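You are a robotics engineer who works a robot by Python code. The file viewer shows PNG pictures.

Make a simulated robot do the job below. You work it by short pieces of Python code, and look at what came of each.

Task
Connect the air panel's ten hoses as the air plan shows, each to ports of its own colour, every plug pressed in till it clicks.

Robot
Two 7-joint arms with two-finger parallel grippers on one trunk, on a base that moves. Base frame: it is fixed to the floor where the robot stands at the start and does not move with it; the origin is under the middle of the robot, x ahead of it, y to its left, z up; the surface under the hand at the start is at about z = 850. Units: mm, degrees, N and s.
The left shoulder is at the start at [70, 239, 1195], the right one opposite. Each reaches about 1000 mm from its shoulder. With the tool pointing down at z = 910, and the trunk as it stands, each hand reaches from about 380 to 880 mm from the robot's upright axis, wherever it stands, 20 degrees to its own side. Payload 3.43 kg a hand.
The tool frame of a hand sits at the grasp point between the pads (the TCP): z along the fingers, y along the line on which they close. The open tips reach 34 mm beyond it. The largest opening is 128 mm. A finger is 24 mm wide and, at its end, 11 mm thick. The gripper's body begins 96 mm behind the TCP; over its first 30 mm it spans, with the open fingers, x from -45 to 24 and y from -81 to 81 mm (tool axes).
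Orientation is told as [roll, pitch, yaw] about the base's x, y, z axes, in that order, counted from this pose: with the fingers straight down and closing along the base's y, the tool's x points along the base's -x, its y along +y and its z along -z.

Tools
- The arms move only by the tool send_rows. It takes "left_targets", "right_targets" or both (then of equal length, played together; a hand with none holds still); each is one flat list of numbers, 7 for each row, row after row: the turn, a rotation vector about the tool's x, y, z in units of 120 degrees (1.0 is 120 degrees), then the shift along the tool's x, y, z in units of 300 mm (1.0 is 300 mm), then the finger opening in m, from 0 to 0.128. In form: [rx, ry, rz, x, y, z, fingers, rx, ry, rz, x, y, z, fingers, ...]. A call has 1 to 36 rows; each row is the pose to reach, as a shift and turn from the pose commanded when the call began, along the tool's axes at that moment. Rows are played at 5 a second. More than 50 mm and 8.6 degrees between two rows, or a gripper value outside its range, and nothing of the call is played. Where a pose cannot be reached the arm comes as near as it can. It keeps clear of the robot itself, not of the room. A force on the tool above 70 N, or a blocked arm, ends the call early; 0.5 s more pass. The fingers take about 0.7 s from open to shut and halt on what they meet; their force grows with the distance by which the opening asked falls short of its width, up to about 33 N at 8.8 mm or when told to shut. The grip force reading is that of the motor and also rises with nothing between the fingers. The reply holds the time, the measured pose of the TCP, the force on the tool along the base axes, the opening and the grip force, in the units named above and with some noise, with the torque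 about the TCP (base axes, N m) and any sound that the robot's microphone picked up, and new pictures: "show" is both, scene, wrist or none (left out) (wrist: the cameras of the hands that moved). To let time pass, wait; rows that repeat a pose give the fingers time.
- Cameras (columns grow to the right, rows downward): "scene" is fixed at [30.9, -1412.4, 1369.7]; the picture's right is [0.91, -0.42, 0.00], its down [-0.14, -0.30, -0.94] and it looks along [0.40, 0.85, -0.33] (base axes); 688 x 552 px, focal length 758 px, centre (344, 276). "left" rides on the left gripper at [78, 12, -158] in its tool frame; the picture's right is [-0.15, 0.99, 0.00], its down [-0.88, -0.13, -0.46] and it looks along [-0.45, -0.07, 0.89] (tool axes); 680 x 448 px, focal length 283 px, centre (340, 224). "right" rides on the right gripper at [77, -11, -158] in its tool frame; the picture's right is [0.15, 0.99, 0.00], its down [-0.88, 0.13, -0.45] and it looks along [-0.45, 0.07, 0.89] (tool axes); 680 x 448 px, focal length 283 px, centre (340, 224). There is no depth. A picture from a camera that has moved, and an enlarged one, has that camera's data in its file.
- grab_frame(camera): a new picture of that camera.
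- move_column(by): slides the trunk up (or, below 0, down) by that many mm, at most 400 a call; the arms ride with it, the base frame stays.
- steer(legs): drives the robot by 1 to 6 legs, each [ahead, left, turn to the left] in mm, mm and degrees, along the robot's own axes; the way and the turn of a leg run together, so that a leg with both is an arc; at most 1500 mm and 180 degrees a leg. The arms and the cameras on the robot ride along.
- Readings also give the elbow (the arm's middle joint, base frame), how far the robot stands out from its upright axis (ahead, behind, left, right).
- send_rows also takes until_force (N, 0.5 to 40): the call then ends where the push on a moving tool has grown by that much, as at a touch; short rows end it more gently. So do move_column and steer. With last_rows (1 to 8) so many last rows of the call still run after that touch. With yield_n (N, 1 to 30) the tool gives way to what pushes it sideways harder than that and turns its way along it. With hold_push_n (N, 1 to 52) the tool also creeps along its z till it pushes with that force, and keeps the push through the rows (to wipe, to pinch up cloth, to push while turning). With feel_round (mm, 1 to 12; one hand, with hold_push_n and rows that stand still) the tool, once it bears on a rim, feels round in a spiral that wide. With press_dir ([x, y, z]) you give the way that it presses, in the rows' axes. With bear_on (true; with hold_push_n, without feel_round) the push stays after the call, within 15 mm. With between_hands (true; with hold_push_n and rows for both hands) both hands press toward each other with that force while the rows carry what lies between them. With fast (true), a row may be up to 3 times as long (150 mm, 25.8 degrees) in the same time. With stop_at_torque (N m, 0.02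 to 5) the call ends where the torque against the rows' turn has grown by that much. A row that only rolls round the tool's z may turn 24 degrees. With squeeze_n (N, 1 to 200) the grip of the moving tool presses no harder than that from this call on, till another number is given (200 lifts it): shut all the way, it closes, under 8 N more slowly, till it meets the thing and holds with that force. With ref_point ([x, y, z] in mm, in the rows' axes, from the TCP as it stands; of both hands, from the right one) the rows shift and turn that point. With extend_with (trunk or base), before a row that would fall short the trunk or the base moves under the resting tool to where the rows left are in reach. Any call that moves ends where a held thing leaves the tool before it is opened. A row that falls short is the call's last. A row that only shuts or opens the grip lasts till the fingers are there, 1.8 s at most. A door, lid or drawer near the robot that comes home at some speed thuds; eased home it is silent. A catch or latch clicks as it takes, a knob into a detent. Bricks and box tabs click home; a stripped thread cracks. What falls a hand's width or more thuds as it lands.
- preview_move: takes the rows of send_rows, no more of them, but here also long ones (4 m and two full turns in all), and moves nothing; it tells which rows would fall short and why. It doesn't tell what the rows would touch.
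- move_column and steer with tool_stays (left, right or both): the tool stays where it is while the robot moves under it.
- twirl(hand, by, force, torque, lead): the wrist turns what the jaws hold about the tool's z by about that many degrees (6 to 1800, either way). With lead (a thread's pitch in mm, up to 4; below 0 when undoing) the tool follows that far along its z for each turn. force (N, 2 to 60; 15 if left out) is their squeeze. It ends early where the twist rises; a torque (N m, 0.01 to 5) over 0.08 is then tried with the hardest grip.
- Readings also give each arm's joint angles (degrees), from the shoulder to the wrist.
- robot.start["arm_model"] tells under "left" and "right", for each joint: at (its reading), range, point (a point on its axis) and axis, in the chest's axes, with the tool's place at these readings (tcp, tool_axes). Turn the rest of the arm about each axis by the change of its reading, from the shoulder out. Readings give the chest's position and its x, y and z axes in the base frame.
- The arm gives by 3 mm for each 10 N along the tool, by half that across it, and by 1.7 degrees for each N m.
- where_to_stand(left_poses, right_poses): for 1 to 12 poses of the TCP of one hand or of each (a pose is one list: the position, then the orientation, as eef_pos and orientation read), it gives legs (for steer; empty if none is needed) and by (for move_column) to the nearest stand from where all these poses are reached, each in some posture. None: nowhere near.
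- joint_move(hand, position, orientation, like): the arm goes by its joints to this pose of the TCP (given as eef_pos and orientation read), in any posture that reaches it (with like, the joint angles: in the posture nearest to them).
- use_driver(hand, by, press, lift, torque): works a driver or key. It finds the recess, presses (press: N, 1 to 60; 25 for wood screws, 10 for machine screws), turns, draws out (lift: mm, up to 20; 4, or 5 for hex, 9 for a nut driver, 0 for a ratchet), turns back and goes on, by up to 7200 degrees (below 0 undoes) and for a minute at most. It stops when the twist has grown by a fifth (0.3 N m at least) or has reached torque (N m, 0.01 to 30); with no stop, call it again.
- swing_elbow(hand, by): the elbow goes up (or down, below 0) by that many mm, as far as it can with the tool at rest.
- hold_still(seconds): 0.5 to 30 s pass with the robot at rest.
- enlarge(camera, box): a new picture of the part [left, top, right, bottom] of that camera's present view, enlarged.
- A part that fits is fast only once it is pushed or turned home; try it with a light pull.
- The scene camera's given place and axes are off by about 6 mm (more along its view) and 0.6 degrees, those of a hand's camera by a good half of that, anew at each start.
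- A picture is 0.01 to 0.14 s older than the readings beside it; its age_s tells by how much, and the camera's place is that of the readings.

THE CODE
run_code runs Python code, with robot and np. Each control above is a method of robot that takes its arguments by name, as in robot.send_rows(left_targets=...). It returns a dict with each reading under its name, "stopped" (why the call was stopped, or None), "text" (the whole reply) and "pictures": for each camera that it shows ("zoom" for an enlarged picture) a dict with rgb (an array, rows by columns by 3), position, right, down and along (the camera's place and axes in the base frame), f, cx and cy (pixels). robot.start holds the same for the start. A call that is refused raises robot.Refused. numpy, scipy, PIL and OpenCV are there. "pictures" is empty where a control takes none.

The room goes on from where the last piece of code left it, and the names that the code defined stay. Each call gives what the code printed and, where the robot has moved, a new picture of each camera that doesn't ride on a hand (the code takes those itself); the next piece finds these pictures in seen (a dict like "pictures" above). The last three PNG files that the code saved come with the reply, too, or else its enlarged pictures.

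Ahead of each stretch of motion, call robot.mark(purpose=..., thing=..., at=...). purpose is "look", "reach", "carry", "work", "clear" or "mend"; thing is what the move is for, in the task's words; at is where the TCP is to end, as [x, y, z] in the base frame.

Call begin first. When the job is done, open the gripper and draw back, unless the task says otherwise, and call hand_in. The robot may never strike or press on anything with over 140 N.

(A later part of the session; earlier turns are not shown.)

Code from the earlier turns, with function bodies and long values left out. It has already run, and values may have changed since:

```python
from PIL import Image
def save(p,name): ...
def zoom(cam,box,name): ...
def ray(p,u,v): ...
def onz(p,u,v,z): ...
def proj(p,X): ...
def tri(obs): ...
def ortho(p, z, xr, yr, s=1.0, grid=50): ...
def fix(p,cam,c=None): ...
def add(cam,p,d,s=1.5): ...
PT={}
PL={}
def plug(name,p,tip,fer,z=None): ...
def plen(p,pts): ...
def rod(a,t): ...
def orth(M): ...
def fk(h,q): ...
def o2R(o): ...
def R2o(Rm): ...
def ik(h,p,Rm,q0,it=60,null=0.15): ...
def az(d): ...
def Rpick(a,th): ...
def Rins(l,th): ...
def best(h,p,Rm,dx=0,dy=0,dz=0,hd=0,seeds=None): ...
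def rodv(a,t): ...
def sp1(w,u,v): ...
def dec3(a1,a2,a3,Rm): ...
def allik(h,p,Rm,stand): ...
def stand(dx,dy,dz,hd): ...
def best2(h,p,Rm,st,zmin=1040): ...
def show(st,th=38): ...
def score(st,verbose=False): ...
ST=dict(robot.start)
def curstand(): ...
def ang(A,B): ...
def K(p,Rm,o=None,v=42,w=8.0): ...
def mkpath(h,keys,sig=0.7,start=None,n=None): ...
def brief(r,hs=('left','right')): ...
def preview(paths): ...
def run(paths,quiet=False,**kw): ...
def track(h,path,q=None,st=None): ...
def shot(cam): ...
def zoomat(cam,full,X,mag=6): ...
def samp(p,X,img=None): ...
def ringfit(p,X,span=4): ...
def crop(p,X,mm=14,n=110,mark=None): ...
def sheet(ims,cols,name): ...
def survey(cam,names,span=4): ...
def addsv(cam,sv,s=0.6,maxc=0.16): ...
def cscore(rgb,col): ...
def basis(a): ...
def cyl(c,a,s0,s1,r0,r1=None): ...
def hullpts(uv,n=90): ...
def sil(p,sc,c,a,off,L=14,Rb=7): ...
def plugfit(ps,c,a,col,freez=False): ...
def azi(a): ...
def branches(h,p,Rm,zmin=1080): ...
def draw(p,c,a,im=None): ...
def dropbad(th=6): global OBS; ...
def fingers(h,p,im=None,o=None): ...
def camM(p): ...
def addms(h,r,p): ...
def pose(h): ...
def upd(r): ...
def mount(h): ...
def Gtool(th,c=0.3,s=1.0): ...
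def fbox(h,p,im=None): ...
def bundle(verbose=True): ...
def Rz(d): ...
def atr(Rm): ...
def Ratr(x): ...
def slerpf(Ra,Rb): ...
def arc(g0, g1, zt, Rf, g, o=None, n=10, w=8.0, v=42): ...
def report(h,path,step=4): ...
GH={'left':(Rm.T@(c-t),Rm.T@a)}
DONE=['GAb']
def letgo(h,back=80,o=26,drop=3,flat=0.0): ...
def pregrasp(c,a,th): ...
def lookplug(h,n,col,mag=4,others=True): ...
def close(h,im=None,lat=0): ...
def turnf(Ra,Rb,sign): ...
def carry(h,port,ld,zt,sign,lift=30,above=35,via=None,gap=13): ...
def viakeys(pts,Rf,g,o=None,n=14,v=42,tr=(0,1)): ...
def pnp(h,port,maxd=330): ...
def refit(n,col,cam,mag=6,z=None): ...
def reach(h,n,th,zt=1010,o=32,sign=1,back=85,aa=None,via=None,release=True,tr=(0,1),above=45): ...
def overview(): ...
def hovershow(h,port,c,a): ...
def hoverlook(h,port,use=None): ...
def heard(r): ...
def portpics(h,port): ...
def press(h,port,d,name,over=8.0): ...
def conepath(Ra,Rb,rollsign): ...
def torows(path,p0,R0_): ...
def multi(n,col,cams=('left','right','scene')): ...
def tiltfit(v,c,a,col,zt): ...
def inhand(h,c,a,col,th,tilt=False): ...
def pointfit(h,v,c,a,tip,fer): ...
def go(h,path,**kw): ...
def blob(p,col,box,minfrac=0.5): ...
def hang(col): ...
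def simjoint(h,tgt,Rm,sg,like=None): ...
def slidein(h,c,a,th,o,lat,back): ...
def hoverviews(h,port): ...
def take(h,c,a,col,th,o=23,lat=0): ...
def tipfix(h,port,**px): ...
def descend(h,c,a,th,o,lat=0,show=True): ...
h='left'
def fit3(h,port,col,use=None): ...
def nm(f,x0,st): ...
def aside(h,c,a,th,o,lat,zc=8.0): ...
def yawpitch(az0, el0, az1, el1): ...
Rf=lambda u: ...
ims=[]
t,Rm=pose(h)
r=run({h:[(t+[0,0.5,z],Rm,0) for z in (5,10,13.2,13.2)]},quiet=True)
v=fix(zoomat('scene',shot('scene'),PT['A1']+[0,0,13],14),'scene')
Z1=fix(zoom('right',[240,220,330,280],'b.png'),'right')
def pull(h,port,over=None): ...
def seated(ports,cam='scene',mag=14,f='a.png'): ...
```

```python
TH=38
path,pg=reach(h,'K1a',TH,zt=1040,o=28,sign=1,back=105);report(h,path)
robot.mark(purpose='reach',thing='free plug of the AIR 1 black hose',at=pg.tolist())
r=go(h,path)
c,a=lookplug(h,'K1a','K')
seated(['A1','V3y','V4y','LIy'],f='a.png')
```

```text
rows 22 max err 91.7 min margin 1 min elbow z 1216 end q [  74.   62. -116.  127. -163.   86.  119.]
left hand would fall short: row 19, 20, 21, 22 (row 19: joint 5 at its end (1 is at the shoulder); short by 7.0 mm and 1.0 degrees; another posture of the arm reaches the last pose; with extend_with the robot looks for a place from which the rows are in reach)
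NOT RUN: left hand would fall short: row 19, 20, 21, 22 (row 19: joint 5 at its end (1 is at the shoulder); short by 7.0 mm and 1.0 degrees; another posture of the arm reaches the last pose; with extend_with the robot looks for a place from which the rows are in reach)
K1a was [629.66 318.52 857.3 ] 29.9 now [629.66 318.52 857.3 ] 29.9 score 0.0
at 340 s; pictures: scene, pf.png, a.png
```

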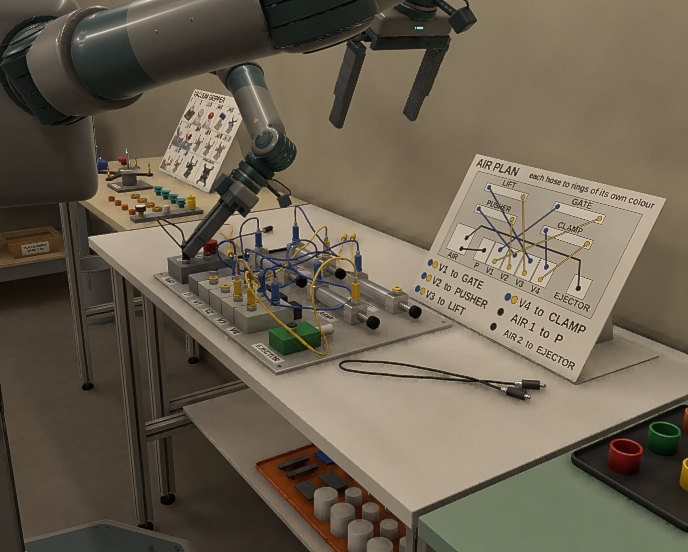

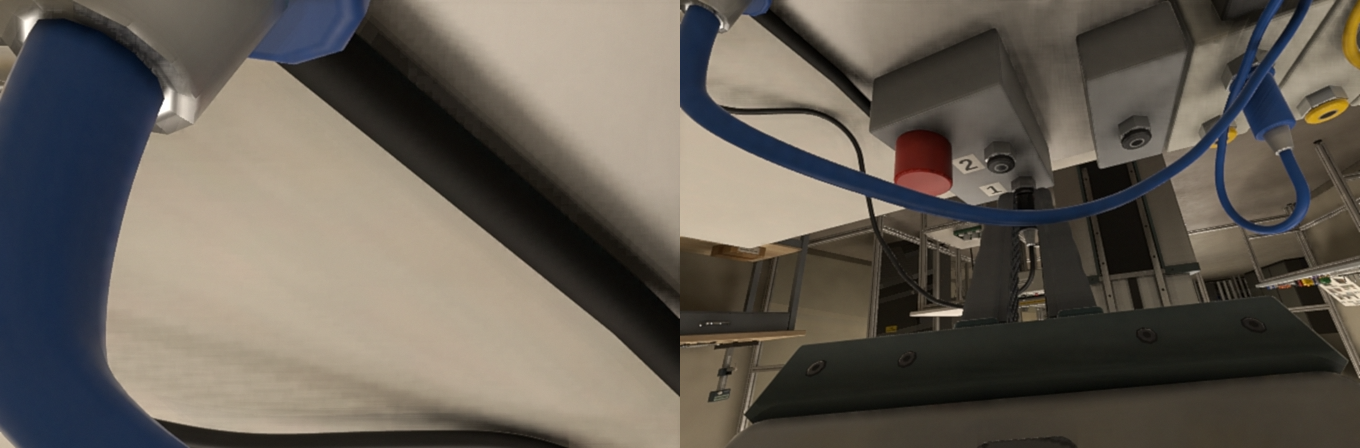

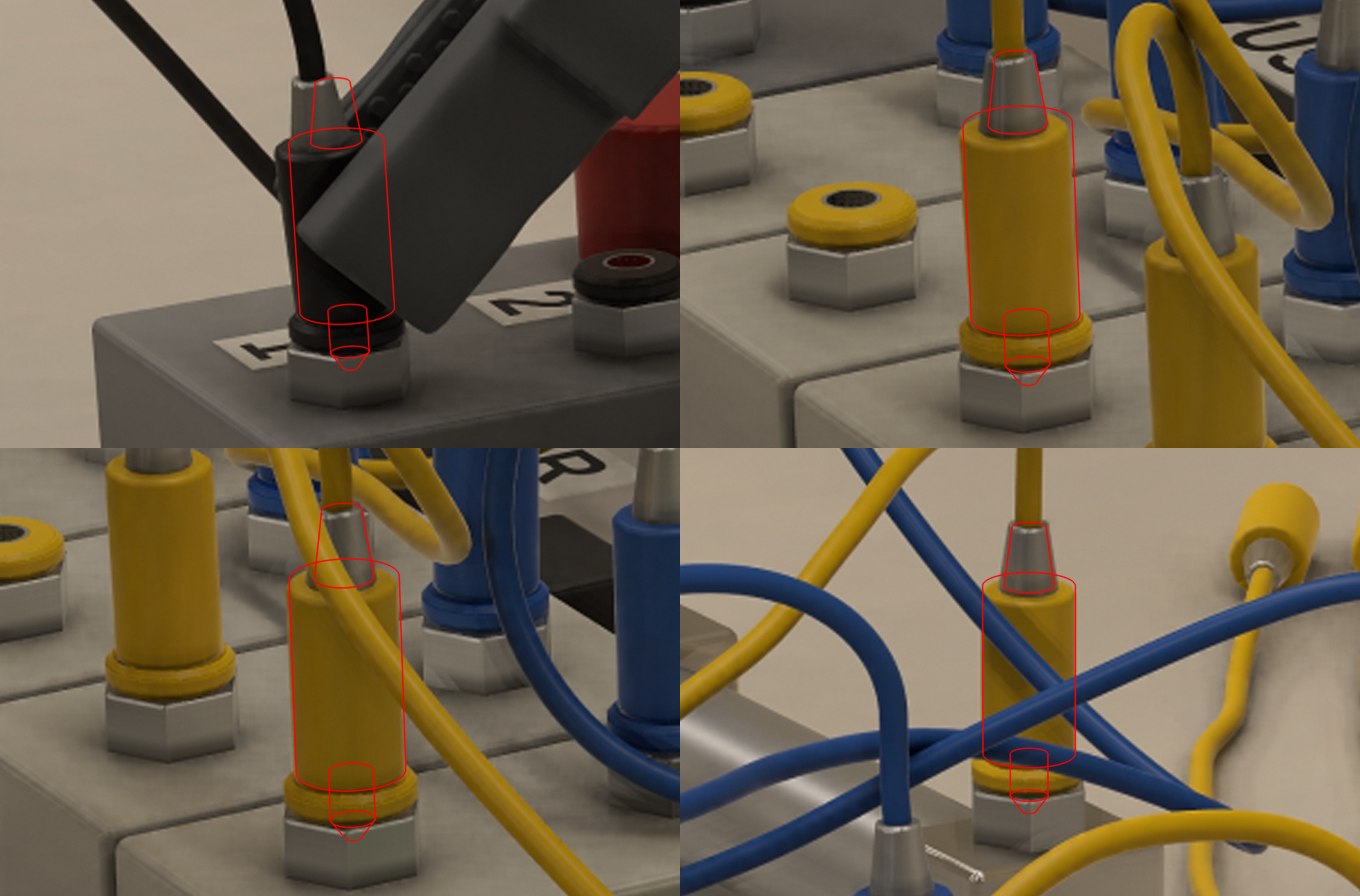

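```python
c,a=PL['K1a']
for th in (38,44,50,56):
    for aa in (30,38):
        path,pg=reach(h,'K1a',th,zt=1040,o=28,sign=1,back=105,aa=aa);print(th,aa,branches(h,pg,Rpick(az(aa),th),1000));report(h,path)
```

```text
38 30 -   ||   21 [  71   60 -116  122    5  -82  -60]
rows 22 max err 91.2 min margin 1 min elbow z 1216 end q [  74.   62. -116.  127. -163.   86.  120.]
left hand would fall short: row 19, 20, 21, 22 (row 19: joint 5 at its end (1 is at the shoulder); short by 6.0 mm and 1.0 degrees; another posture of the arm reaches the last pose; with extend_with the robot looks for a place from which the rows are in reach)
38 38  0 [  91   46 -144  121 -163   85  145]   ||   23 [  73   56 -117  121   11  -89  -54]
rows 22 max err 34.7 min margin 1 min elbow z 1216 end q [  76.   57. -118.  125. -163.   92.  126.]
every row is in reach
44 30 -   ||   22 [  76   61 -118  122   14  -77  -62]
rows 21 max err 20.3 min margin 1 min elbow z 1203 end q [  66.   64. -101.  126. -163.   82.  110.]
every row is in reach
44 38  5 [  92   50 -140  120 -158   78  138]   ||   23 [  77   57 -118  120   19  -83  -56]
rows 22 max err 0.0 min margin 3 min elbow z 1204 end q [  70.   60. -105.  125. -161.   89.  117.]
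every row is in reach
50 30  6 [  92   57 -136  120 -157   68  124]   ||   23 [  81   61 -119  120   23  -72  -66]
rows 21 max err 0.0 min margin 8 min elbow z 1211 end q [  67.   65.  -98.  125. -156.   79.  105.]
every row is in reach
50 38 11 [  92   53 -135  119 -152   73  130]   ||   25 [  81   58 -120  119   27  -78  -59]
rows 21 max err 0.0 min margin 11 min elbow z 1214 end q [  71.   62. -102.  123. -153.   85.  113.]
every row is in reach
56 30 15 [  91   60 -129  118 -148   65  114]   ||   26 [  84   62 -120  118   32  -67  -71]
rows 20 max err 0.0 min margin 15 min elbow z 1222 end q [  70.   66.  -98.  122. -147.   76.  100.]
every row is in reach
56 38 18 [  85   59 -120  117 -145   72  117]   ||   27 [ 40  59 -62 117  28 -87 -87]
rows 21 max err 0.0 min margin 17 min elbow z 1223 end q [  73.   63. -101.  121. -145.   81.  109.]
every row is in reach
at 340 s; pictures: scene
```

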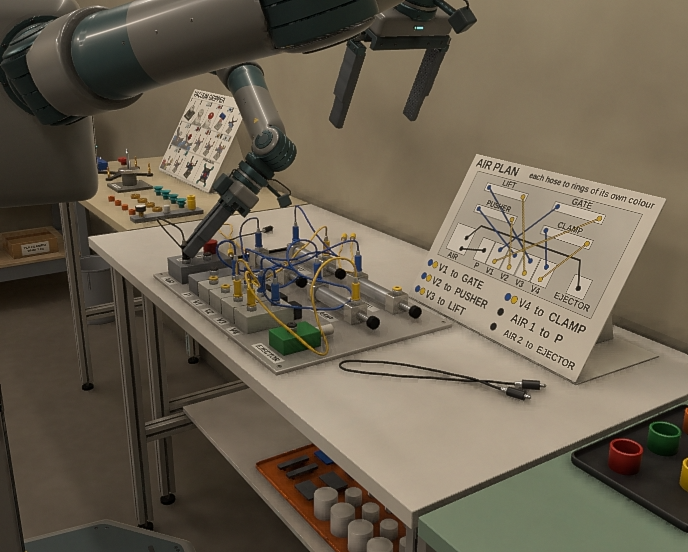

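```python
TH=50
path,pg=reach(h,'K1a',TH,zt=1040,o=28,sign=1,back=105,aa=34)
robot.mark(purpose='reach',thing='free plug of the AIR 1 black hose',at=pg.tolist())
r=go(h,path)
c,a=lookplug(h,'K1a','K')
seated(['A1'],f='a.png')
```

```text
t 345.5 stopped: None
  left [606.1, 307.3, 913.2] [-0.4, 39.9, -146.2] F [-0.5, -0.1, 0.5] T [0.05, 0.02, 0.04] open 27.3 grip 0.0 q [88.2, 60.3, -124.4, 125.1, -152.8, 77.8, 119.3] elb [355.4, 486.8, 1268.8]
  | left joints allow a turn about the tool's z of: [300.0, -60.0]
K1a was [629.66 318.52 857.3 ] 29.9 now [634.09 316.28 857.3 ] 31.2 score 0.4
at 346 s; pictures: scene, pf.png, a.png
```

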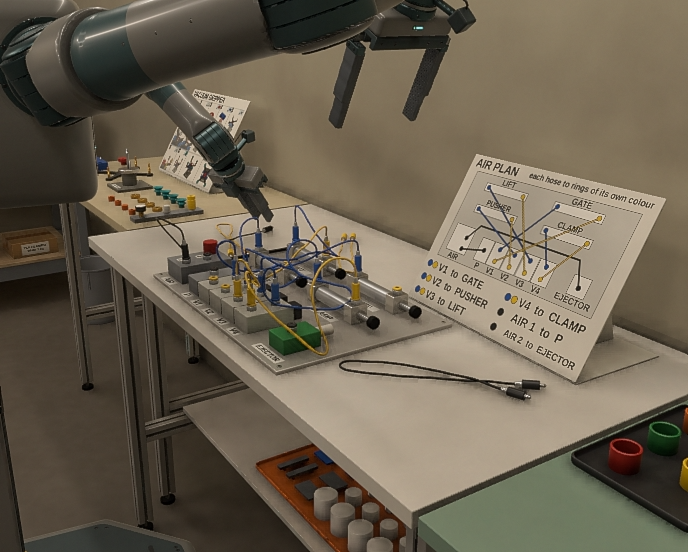

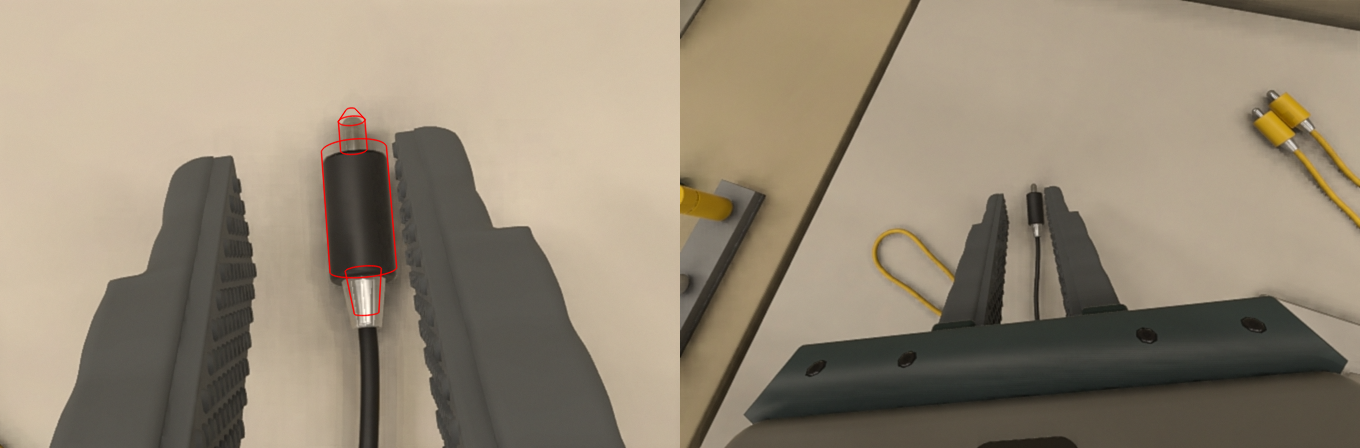

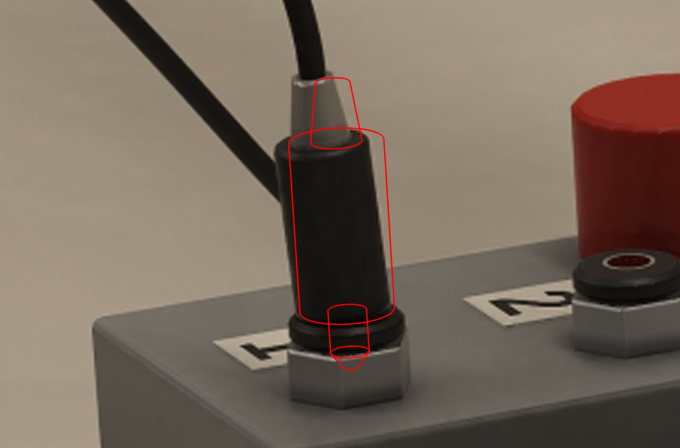

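```python
c=c-a*2.0;a=az(32.5);PL['K1a']=(c,a)
robot.mark(purpose='reach',thing='free plug of the AIR 1 black hose',at=(c-Rpick(a,TH)@Gtool(TH)).tolist())
ok=take(h,c-a*1.3,a,'K',TH,23,0);print(ok,GH[h],Gtool(TH))
```

```text
down: stopped [ 1.06 -1.13  0.17] F [0.2, 1.1, 0.1] C1 z 849.9
tilt fit -19.7 0.17 flat score 0.2
in tool [-3.93 -0.07 31.95] [ 0.76 -0.1   0.64]
closed 12.6 33.2 [0.9, -0.1, 0.2]
True (array([-3.93,  0.  , 31.95]), array([0.77, 0.  , 0.64])) [-7.02  0.   29.63]
at 349 s; pictures: scene, pf.png, pg.png
```

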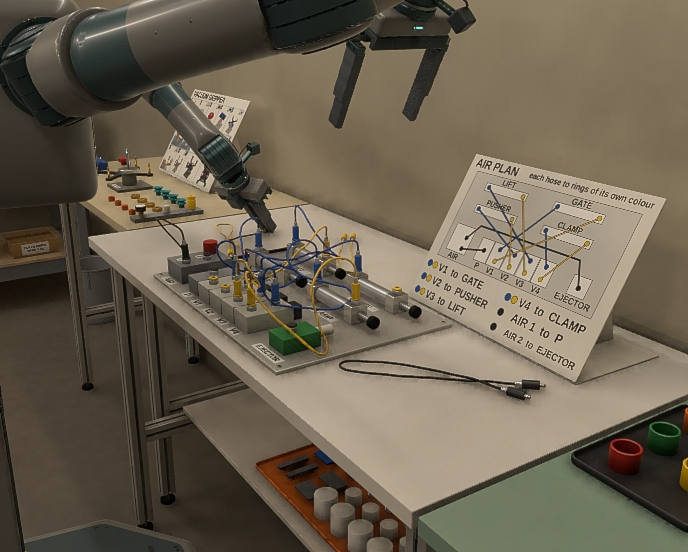

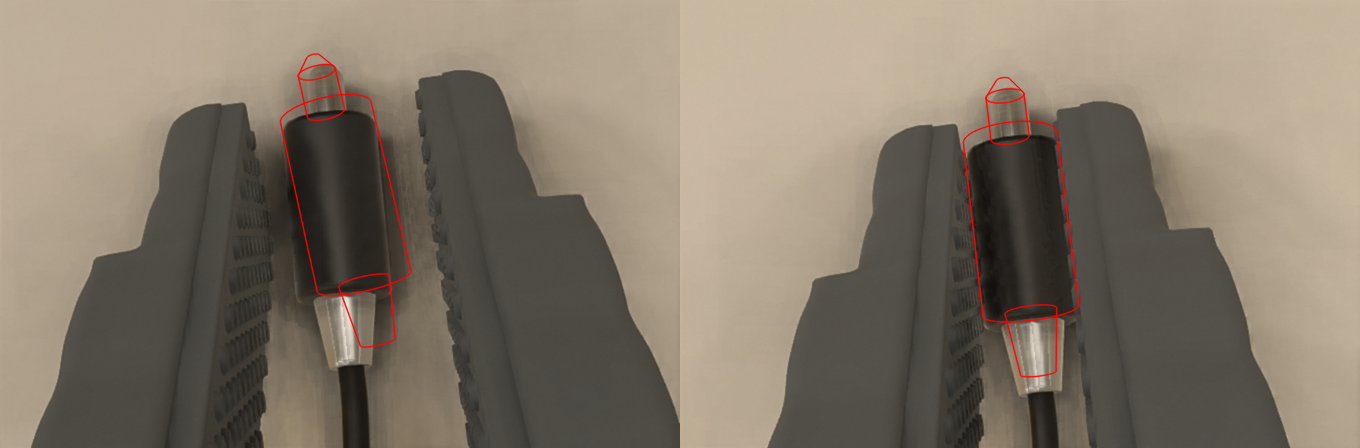

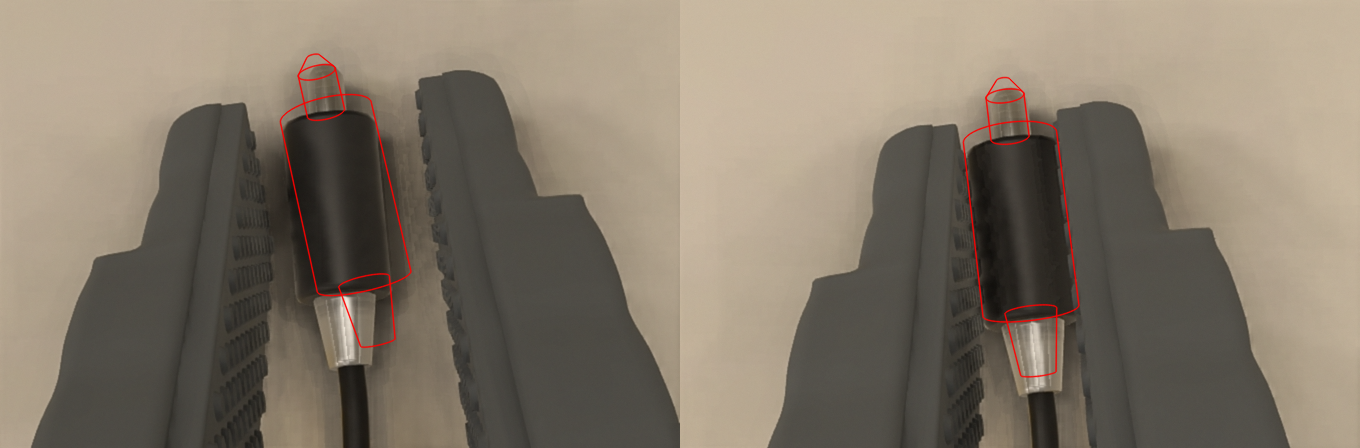

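```python
g,at=GH[h];g=g-at*2.0;GH[h]=(g,at);t,Rm=pose(h);c=t+Rm@g;th=np.degrees(np.arctan2(at[0],at[2]))
hov=PT['P']+[0,0,36]
for ld in (5,15):
    Ri=Rins(az(ld),th);Rf=slerpf(Rm,Ri)
    ks=[K(t+[0,0,30],Rm,0,v=22)]+viakeys([c+[0,0,30],[540,290,1010],[400,210,1100],[305,70,1105],[320,-35,1045],hov+[-5,0,38]],Rf,g,n=18,tr=(0,0.6))+[K(hov-Ri@g,Ri,0,v=20)]
    path=mkpath(h,ks);report(h,path)
print([int(x[2]) for x in track(h,path)])
```

```text
rows 25 max err 0.0 min margin 9 min elbow z 1200 end q [  78.   25. -103.  101.  -55.   84.   75.]
every row is in reach
rows 24 max err 0.0 min margin 9 min elbow z 1188 end q [ 75.  30. -99. 104. -56.  80.  82.]
every row is in reach
[9, 12, 19, 17, 17, 18, 20, 19, 16, 15, 15, 16, 18, 16, 14, 13, 15, 18, 24, 30, 35, 35, 35, 34]
at 349 s; pictures: scene
```

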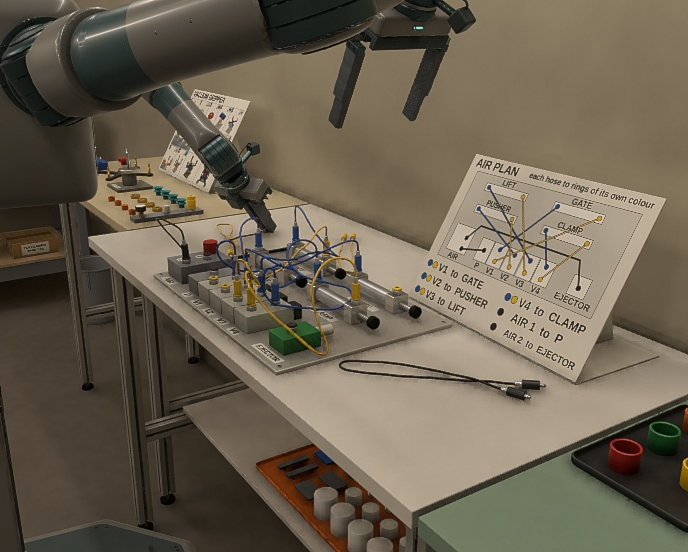

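```python
robot.mark(purpose='carry',thing='black hose plug to P port',at=path[-1][0].tolist())
r=go(h,path)
d=hoverlook(h,'P');z1=zoom('right',[250,130,430,280],'b.png')
```

```text
t 355.4 stopped: None
  left [419.7, -43.9, 952.3] [0.2, -50.1, -165.0] F [0.3, -0.8, 0.0] T [0.0, 0.0, -0.01] open 12.6 grip 33.4 q [85.9, 27.5, -114.9, 105.4, -47.4, 69.7, 74.3] elb [511.3, 299.8, 1248.5]
  | left joints allow a turn about the tool's z of: [270.0, -120.0]
 ring left 0.064 [-0.55  0.56  0.94] ok
 ring scene 0.146 [-0.04  0.02  0.01] ok
 ring right 0.02 [0.08 0.68 0.72] ok
 depth scene 0.75 score 0.16 -0.0
 depth right 0.5 score 0.06 -0.04
lambda 0.5 port - tip [ -0.19  -0.39 -11.86] axis [ 0.  0. -1.]
at 356 s; pictures: scene, pf.png, b.png
```

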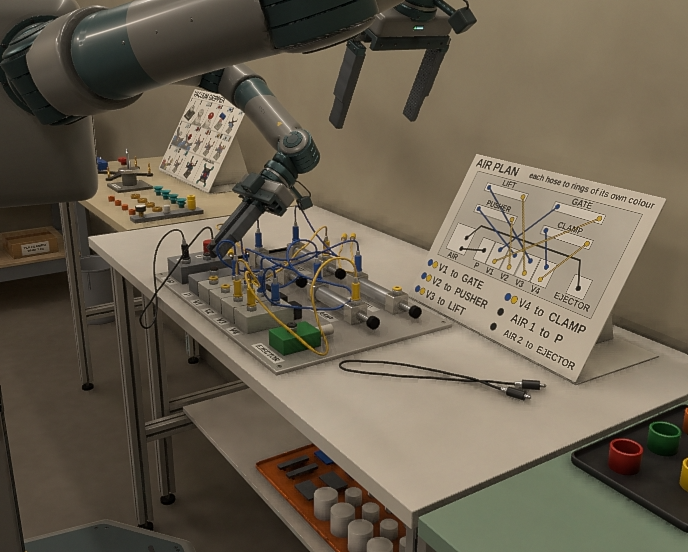

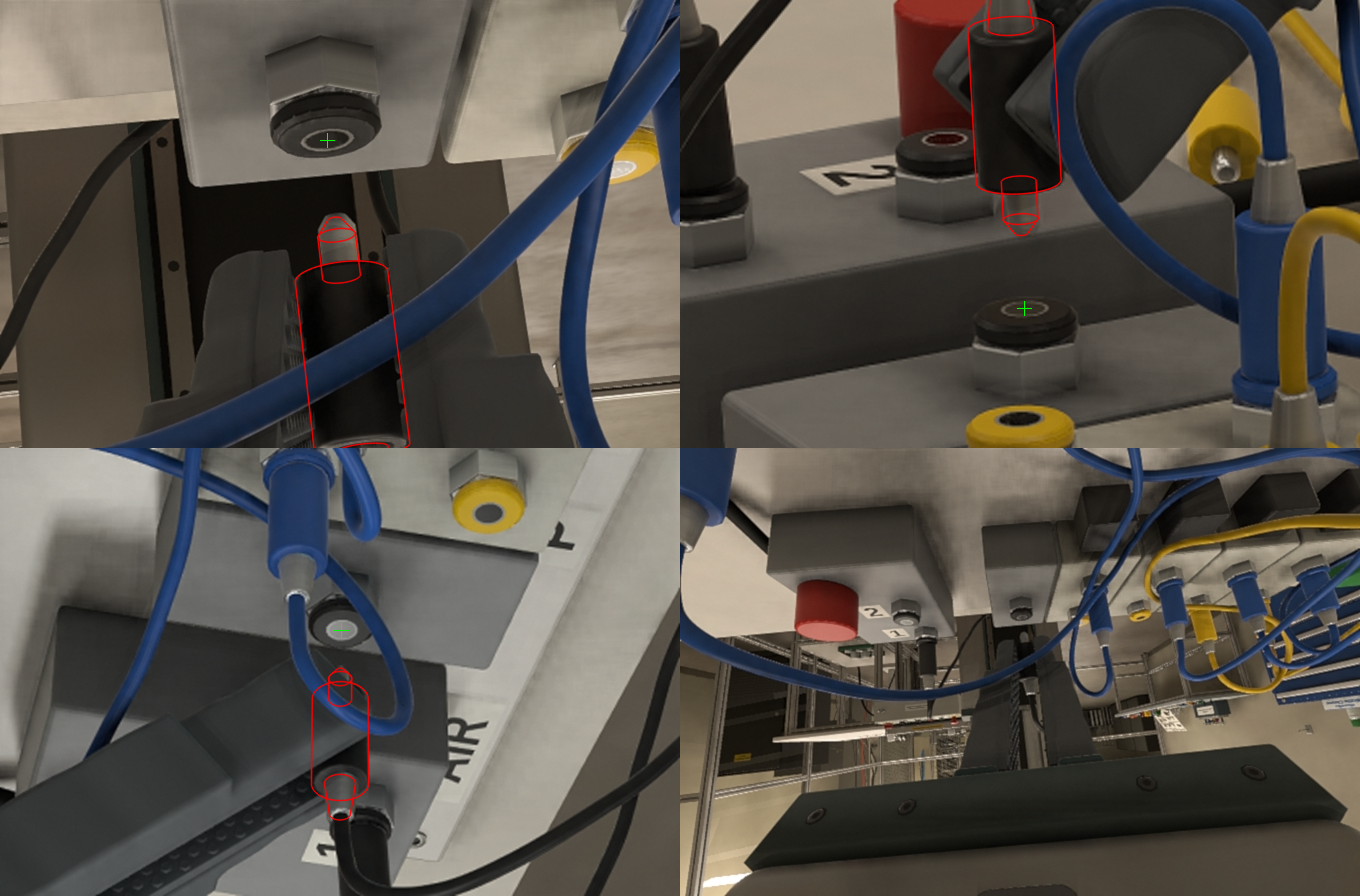

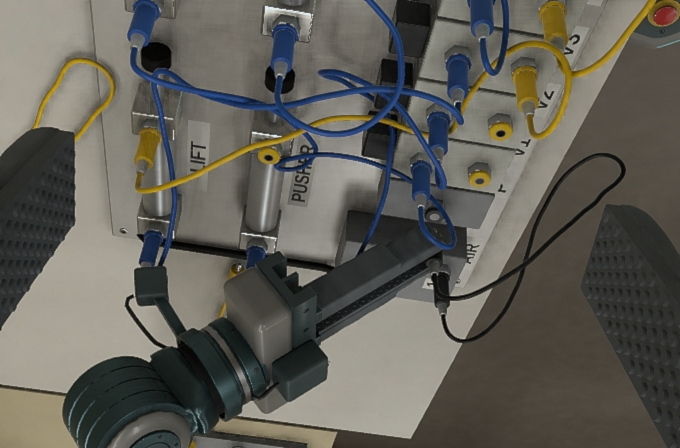

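```python
ok=press(h,'P',d,'black hose plug into P port',over=8.5);print(ok)
seated(['P'],f='a.png')
z1=zoom('right',[270,205,340,275],'b.png')
```

```text
press: stopped None sank 18.7 of 21.4 F [-2.7, 2.1, 28.4] []
False
at 358 s; pictures: scene, pf.png, a.png, b.png
```

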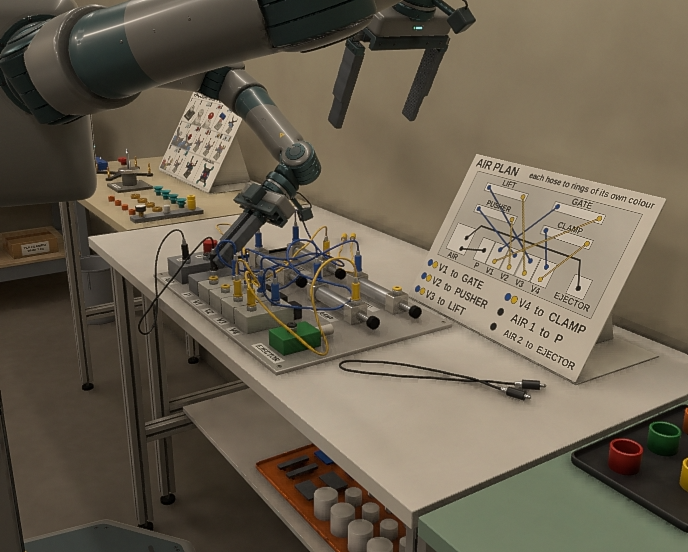

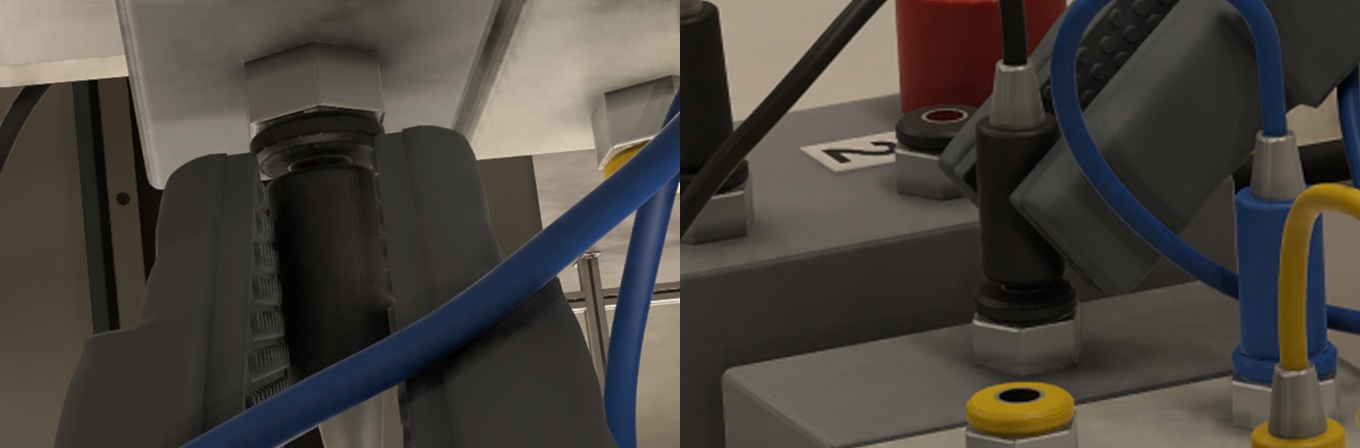

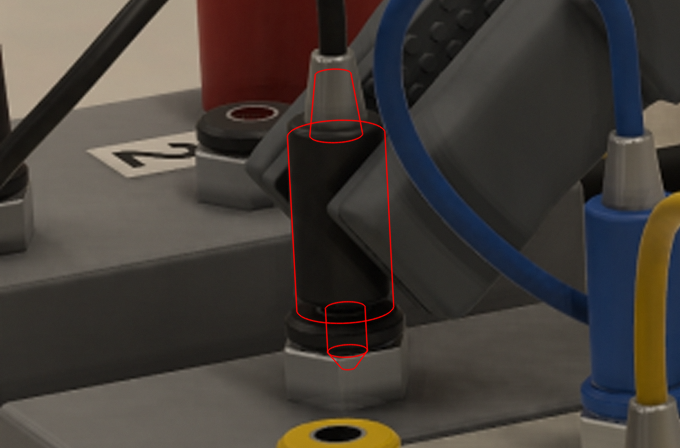

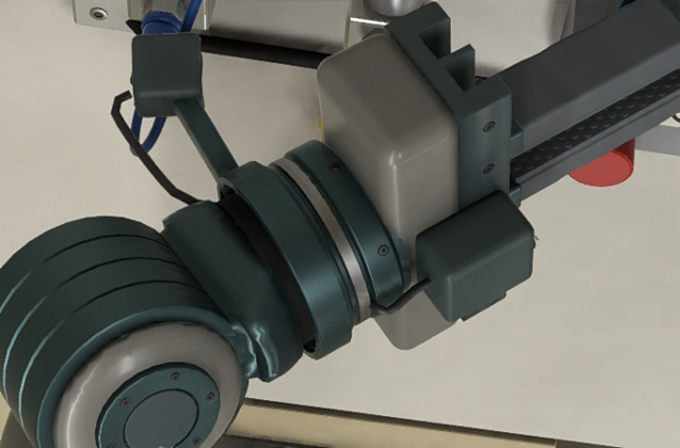

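```python
t,Rm=pose(h)
r=run({h:[(t+[0.4,0.3,-z],Rm,0) for z in (1.5,3.0,4.2)]},until_force=16,quiet=True);print(r['stopped'],r[h+'_force'],heard(r),pose(h)[0]-t)
if heard(r) and not r['stopped']: pull(h,'P')
seated(['P'],f='a.png')
```

```text
None [-4.1, 1.0, 38.9] [] [-0.51 -1.27 -2.32]
at 359 s; pictures: scene, a.png
```

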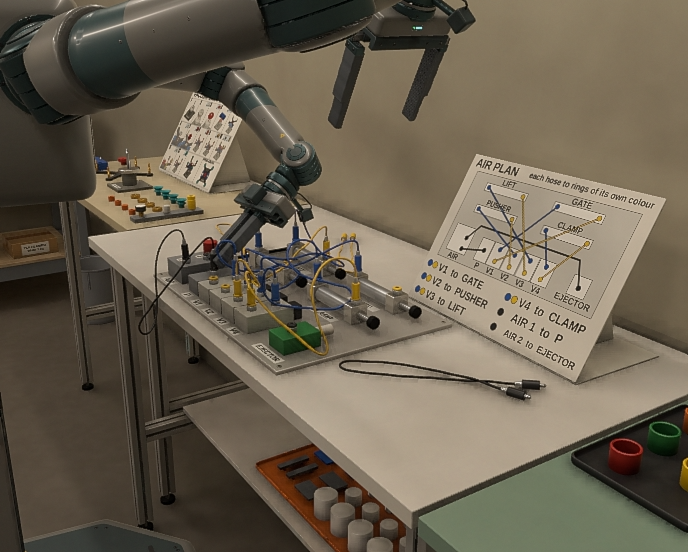

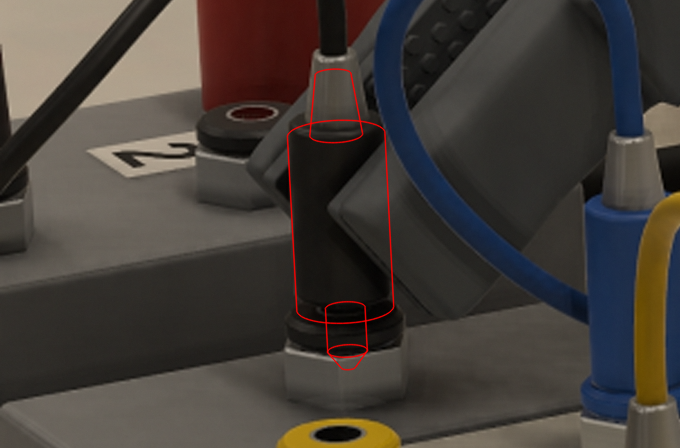

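```python
t,Rm=pose(h);g,at=GH[h];F=np.array(ST[h+'_force']);T=np.array(ST[h+'_wrist_torque']);print(F,T,t,atr(Rm))
r0=np.cross(F,T*1000)/(F@F);u=F/np.linalg.norm(F)
for z in (890,900,915,950,980): print('line of action',np.round(t+r0+u*(z-t[2]-r0[2])/u[2],1))
print('port',PT['P'])
for sy in (1,-1):
    print('corner',t+Rm@[12,sy*6.3,34],t+Rm@[12,sy*17,34])
vs=[fix(zoomat(cam,shot(cam),PT['P']+[0,0,4],m),cam)['rgb'] for cam,m in (('left',8),('scene',20),('right',14))]
sheet([im[(im.shape[0]-448)//2:][:448,:680] for im in vs]+[shot(h)['rgb']],2,'a.png')
```

```text
[-4.1  1.  38.9] [0.14 0.83 0.04] [419.77 -43.4  931.3 ] [-165.47   51.6   179.34]
line of action [402.8 -40.7 890. ]
line of action [401.8 -40.5 900. ]
line of action [400.2 -40.1 915. ]
line of action [396.5 -39.2 950. ]
line of action [393.3 -38.4 980. ]
port [393.72 -50.86 900.81]
corner [402.78 -54.16 900.72] [405.54 -64.5  900.63]
corner [399.53 -41.99 900.84] [396.77 -31.65 900.93]
at 359 s; pictures: a.png
```

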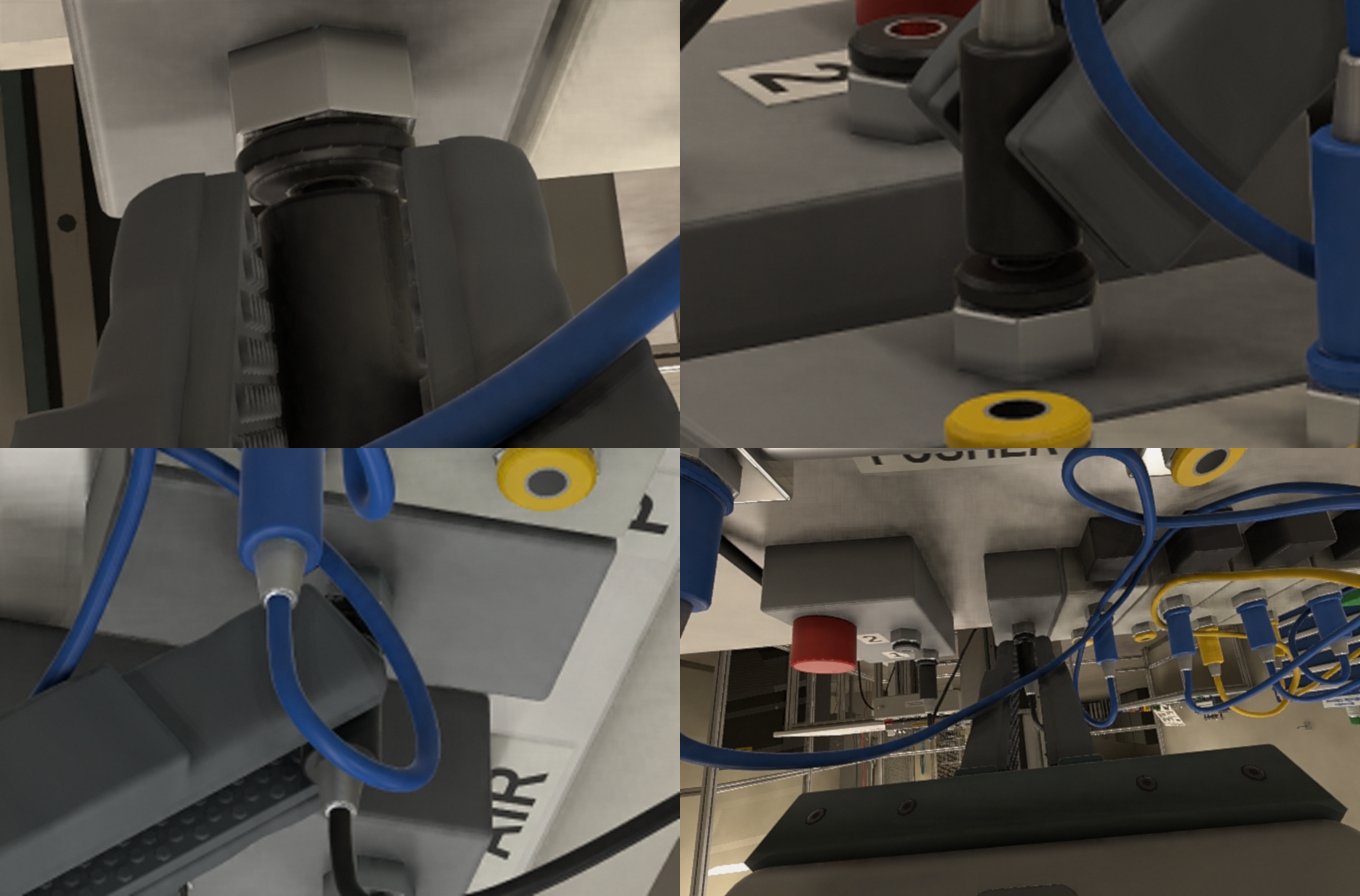

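```python
t,Rm=pose(h);l=az(15);up=np.array([0,0,1.])
robot.mark(purpose='mend',thing='black hose plug into P port',at=(t+up*3-l*2).tolist())
z0=F[2]/2.6
p1=t+up*z0
r=run({h:[(t+up*z0*0.5,Rm,0),(p1,Rm,0),(p1,Rm,19),(p1+up*5-l*2,Rm,19),(p1+up*5-l*2,Rm,19)]},quiet=True);print(r[h+'_force'],r[h+'_opening'],pose(h)[0]-t)
t1,R1=pose(h);cc=PT['P']+[0,0,15.3];print('plug in tool',R1.T@(cc-t1),'corner',t1+R1@[12,0,34],atr(R1))
portpics(h,'P')
```

```text
[0.1, -0.1, -0.1] 18.6 [-0.61  1.21  7.7 ]
plug in tool [ 0.32  1.76 35.26] corner [401.44 -46.97 907.97] [-164.92   50.04 -179.95]
at 360 s; pictures: scene, pf.png
```

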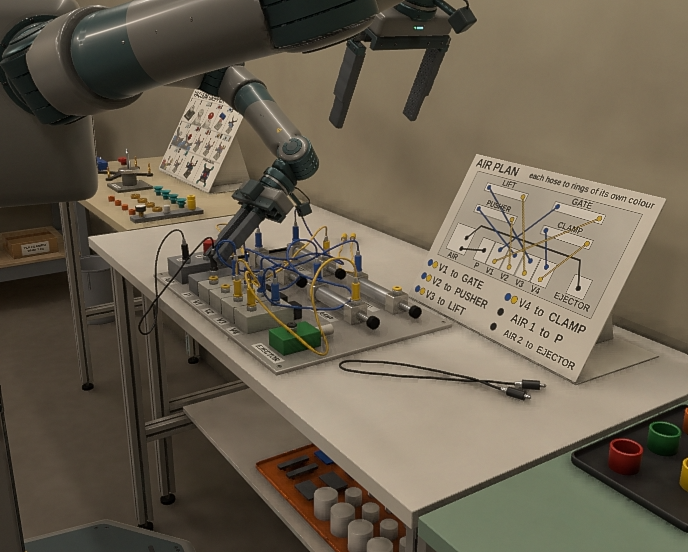

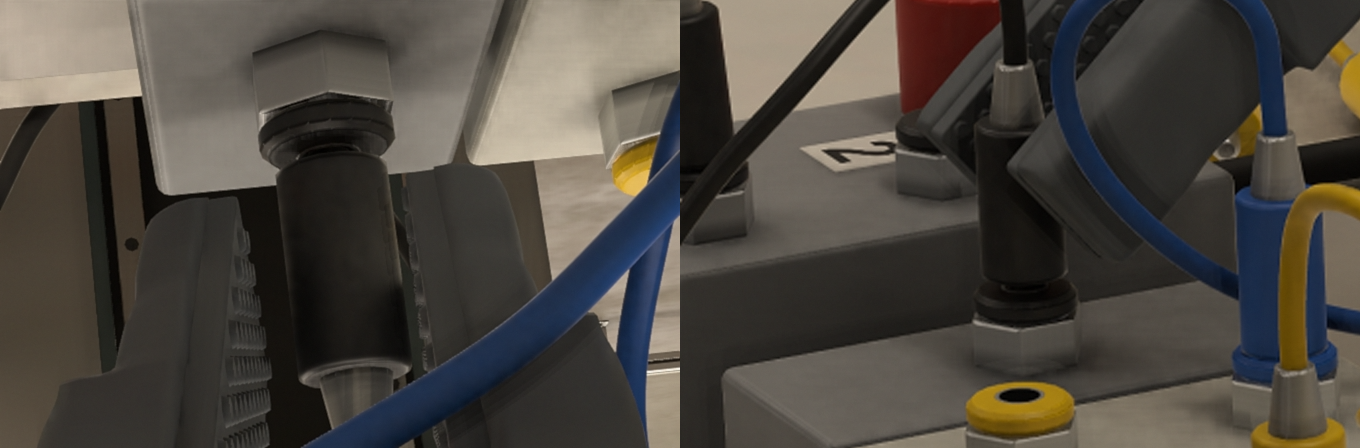

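```python
t,Rm=pose(h);p1=t+Rm[:,1]*1.0-l*1.5-up*0.5
r=run({h:[(p1,Rm,0)]*2},quiet=True);print(r[h+'_force'],r[h+'_opening'])
t,Rm=pose(h)
robot.mark(purpose='work',thing='black hose plug into P port',at=(t-up*2.5).tolist())
r=run({h:[(t-up*z+l*0.06*z,Rm,0) for z in (2.5,5,7.5,10,12,13.5)]},until_force=38,quiet=True);print(r['stopped'],r[h+'_force'],heard(r),pose(h)[0]-t)
if heard(r) and not r['stopped']: pull(h,'P')
seated(['P'],f='a.png')
```

```text
[2.3, 1.5, 0.9] 12.5
None [1.1, 5.0, 34.8] ['heard: snap'] [ 0.34 -0.94 -3.44]
pull: F [-0.4, 0.6, -8.4] rose 2.2 []
at 363 s; pictures: scene, a.png
```

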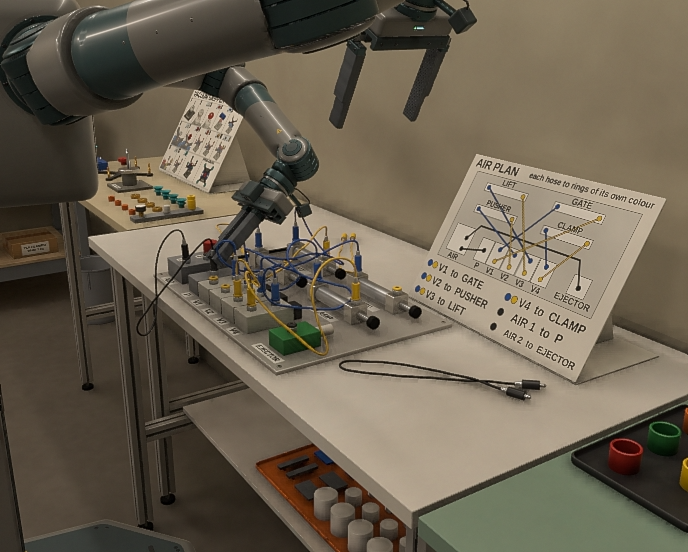

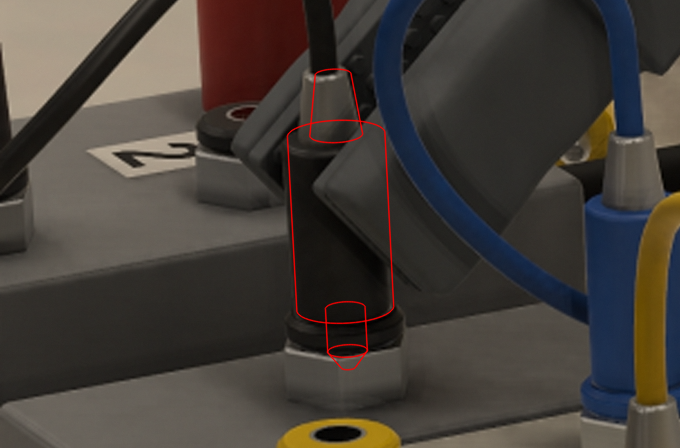

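```python
th=40;l=az(5);Ri=Rins(l,th);gA=np.array([-3.3,0,31.4]);cA=PT['A1']+[-1.0,0,13]
pA=cA-Ri@gA
first,st,keys=letgo(h,52,o=22,drop=2.5)
keys+=[K(pA-Ri[:,2]*50,Ri,24,v=22),K(pA-Ri[:,2]*12,Ri,24,v=14)]
path=first+mkpath(h,keys,start=st,sig=0.5);report(h,path)
robot.mark(purpose='mend',thing='black hose plug in AIR 1 port, to seat it afresh',at=pA.tolist())
r=go(h,path)
seated(['A1','P'],f='a.png')
v=fix(zoomat(h,shot(h),cA,5),h);v2=fix(zoomat('right',shot('right'),cA,10),'right')
sheet([fingers(h,v,draw(v,cA,np.array([0,0,-1.]))),draw(v2,cA,np.array([0,0,-1.]))],2,'b.png')
t,Rm=pose(h);print(Rm.T@(cA-t))
```

```text
rows 11 max err 0.0 min margin 26 min elbow z 1219 end q [  79.   37. -103.  118.  -67.   80.   80.]
every row is in reach
t 366.1 stopped: None
  left [388.2, 27.3, 951.8] [0.4, -40.5, -175.3] F [0.6, -0.3, 0.7] T [0.03, 0.0, -0.01] open 23.7 grip 0.1 q [91.8, 33.4, -119.9, 118.7, -59.4, 68.5, 74.4] elb [496.2, 339.8, 1285.1]
  | left joints allow a turn about the tool's z of: [260.0, -120.0]
[-3.28  3.1  47.19]
at 366 s; pictures: scene, a.png, b.png
```

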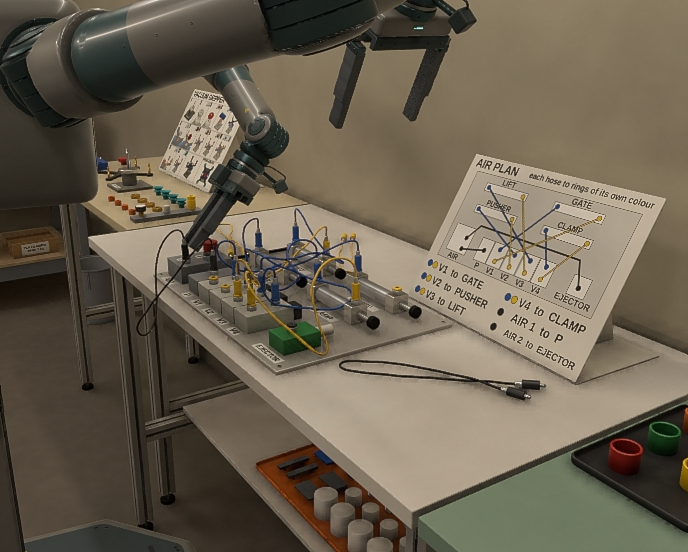

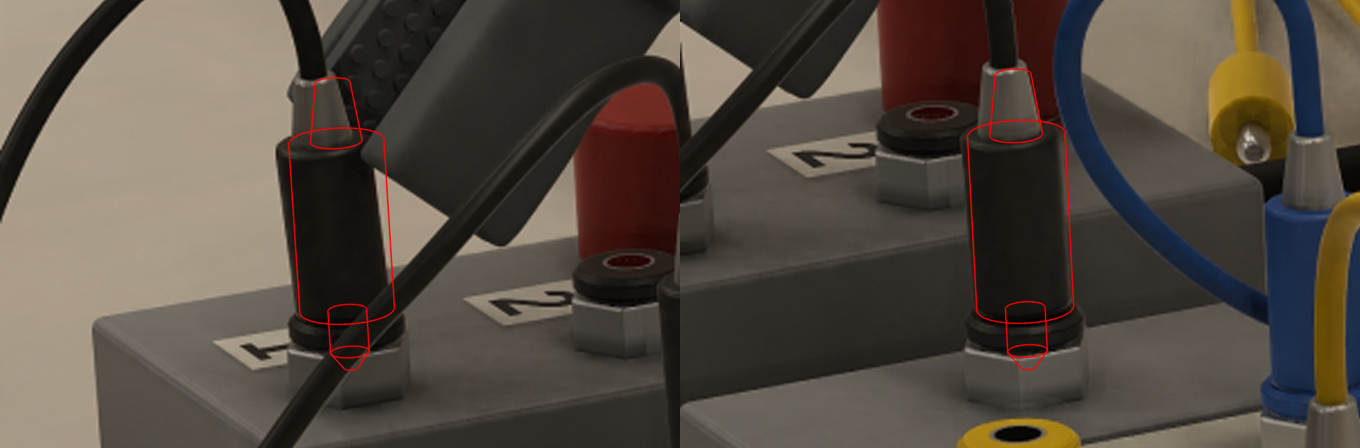

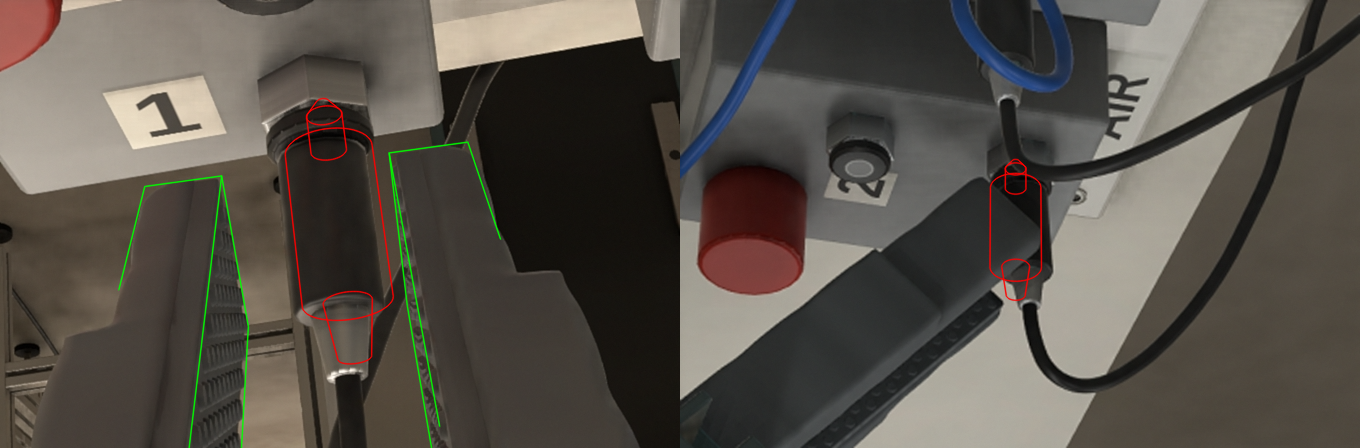

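```python
t,Rm=pose(h);p1=t+Rm@[0,2.3,14.5]
r=run({h:[(t+Rm@[0,2.3,8],Rm,24),(p1,Rm,22),(p1,Rm,0),(p1,Rm,0)]},quiet=True);print(r[h+'_force'],r[h+'_opening'])
seated(['A1'],f='a.png');im0=np.array(Image.open('a.png'))
t,Rm=pose(h);print(Rm.T@(cA-t))
r=run({h:[(t+up*z,Rm,0) for z in (2.5,5,7.5,9.5,11)]},quiet=True);print(r['stopped'],r[h+'_force'],heard(r),pose(h)[0]-t)
seated(['A1'],f='a.png');sheet([im0,np.array(Image.open('a.png'))],2,'a.png')
```

```text
[-0.5, 0.3, 1.4] 12.4
[-2.93  0.78 31.25]
None [-0.3, -1.3, -0.8] ['heard: pop'] [-0.19 -0.27 12.01]
at 369 s; pictures: scene, a.png
```

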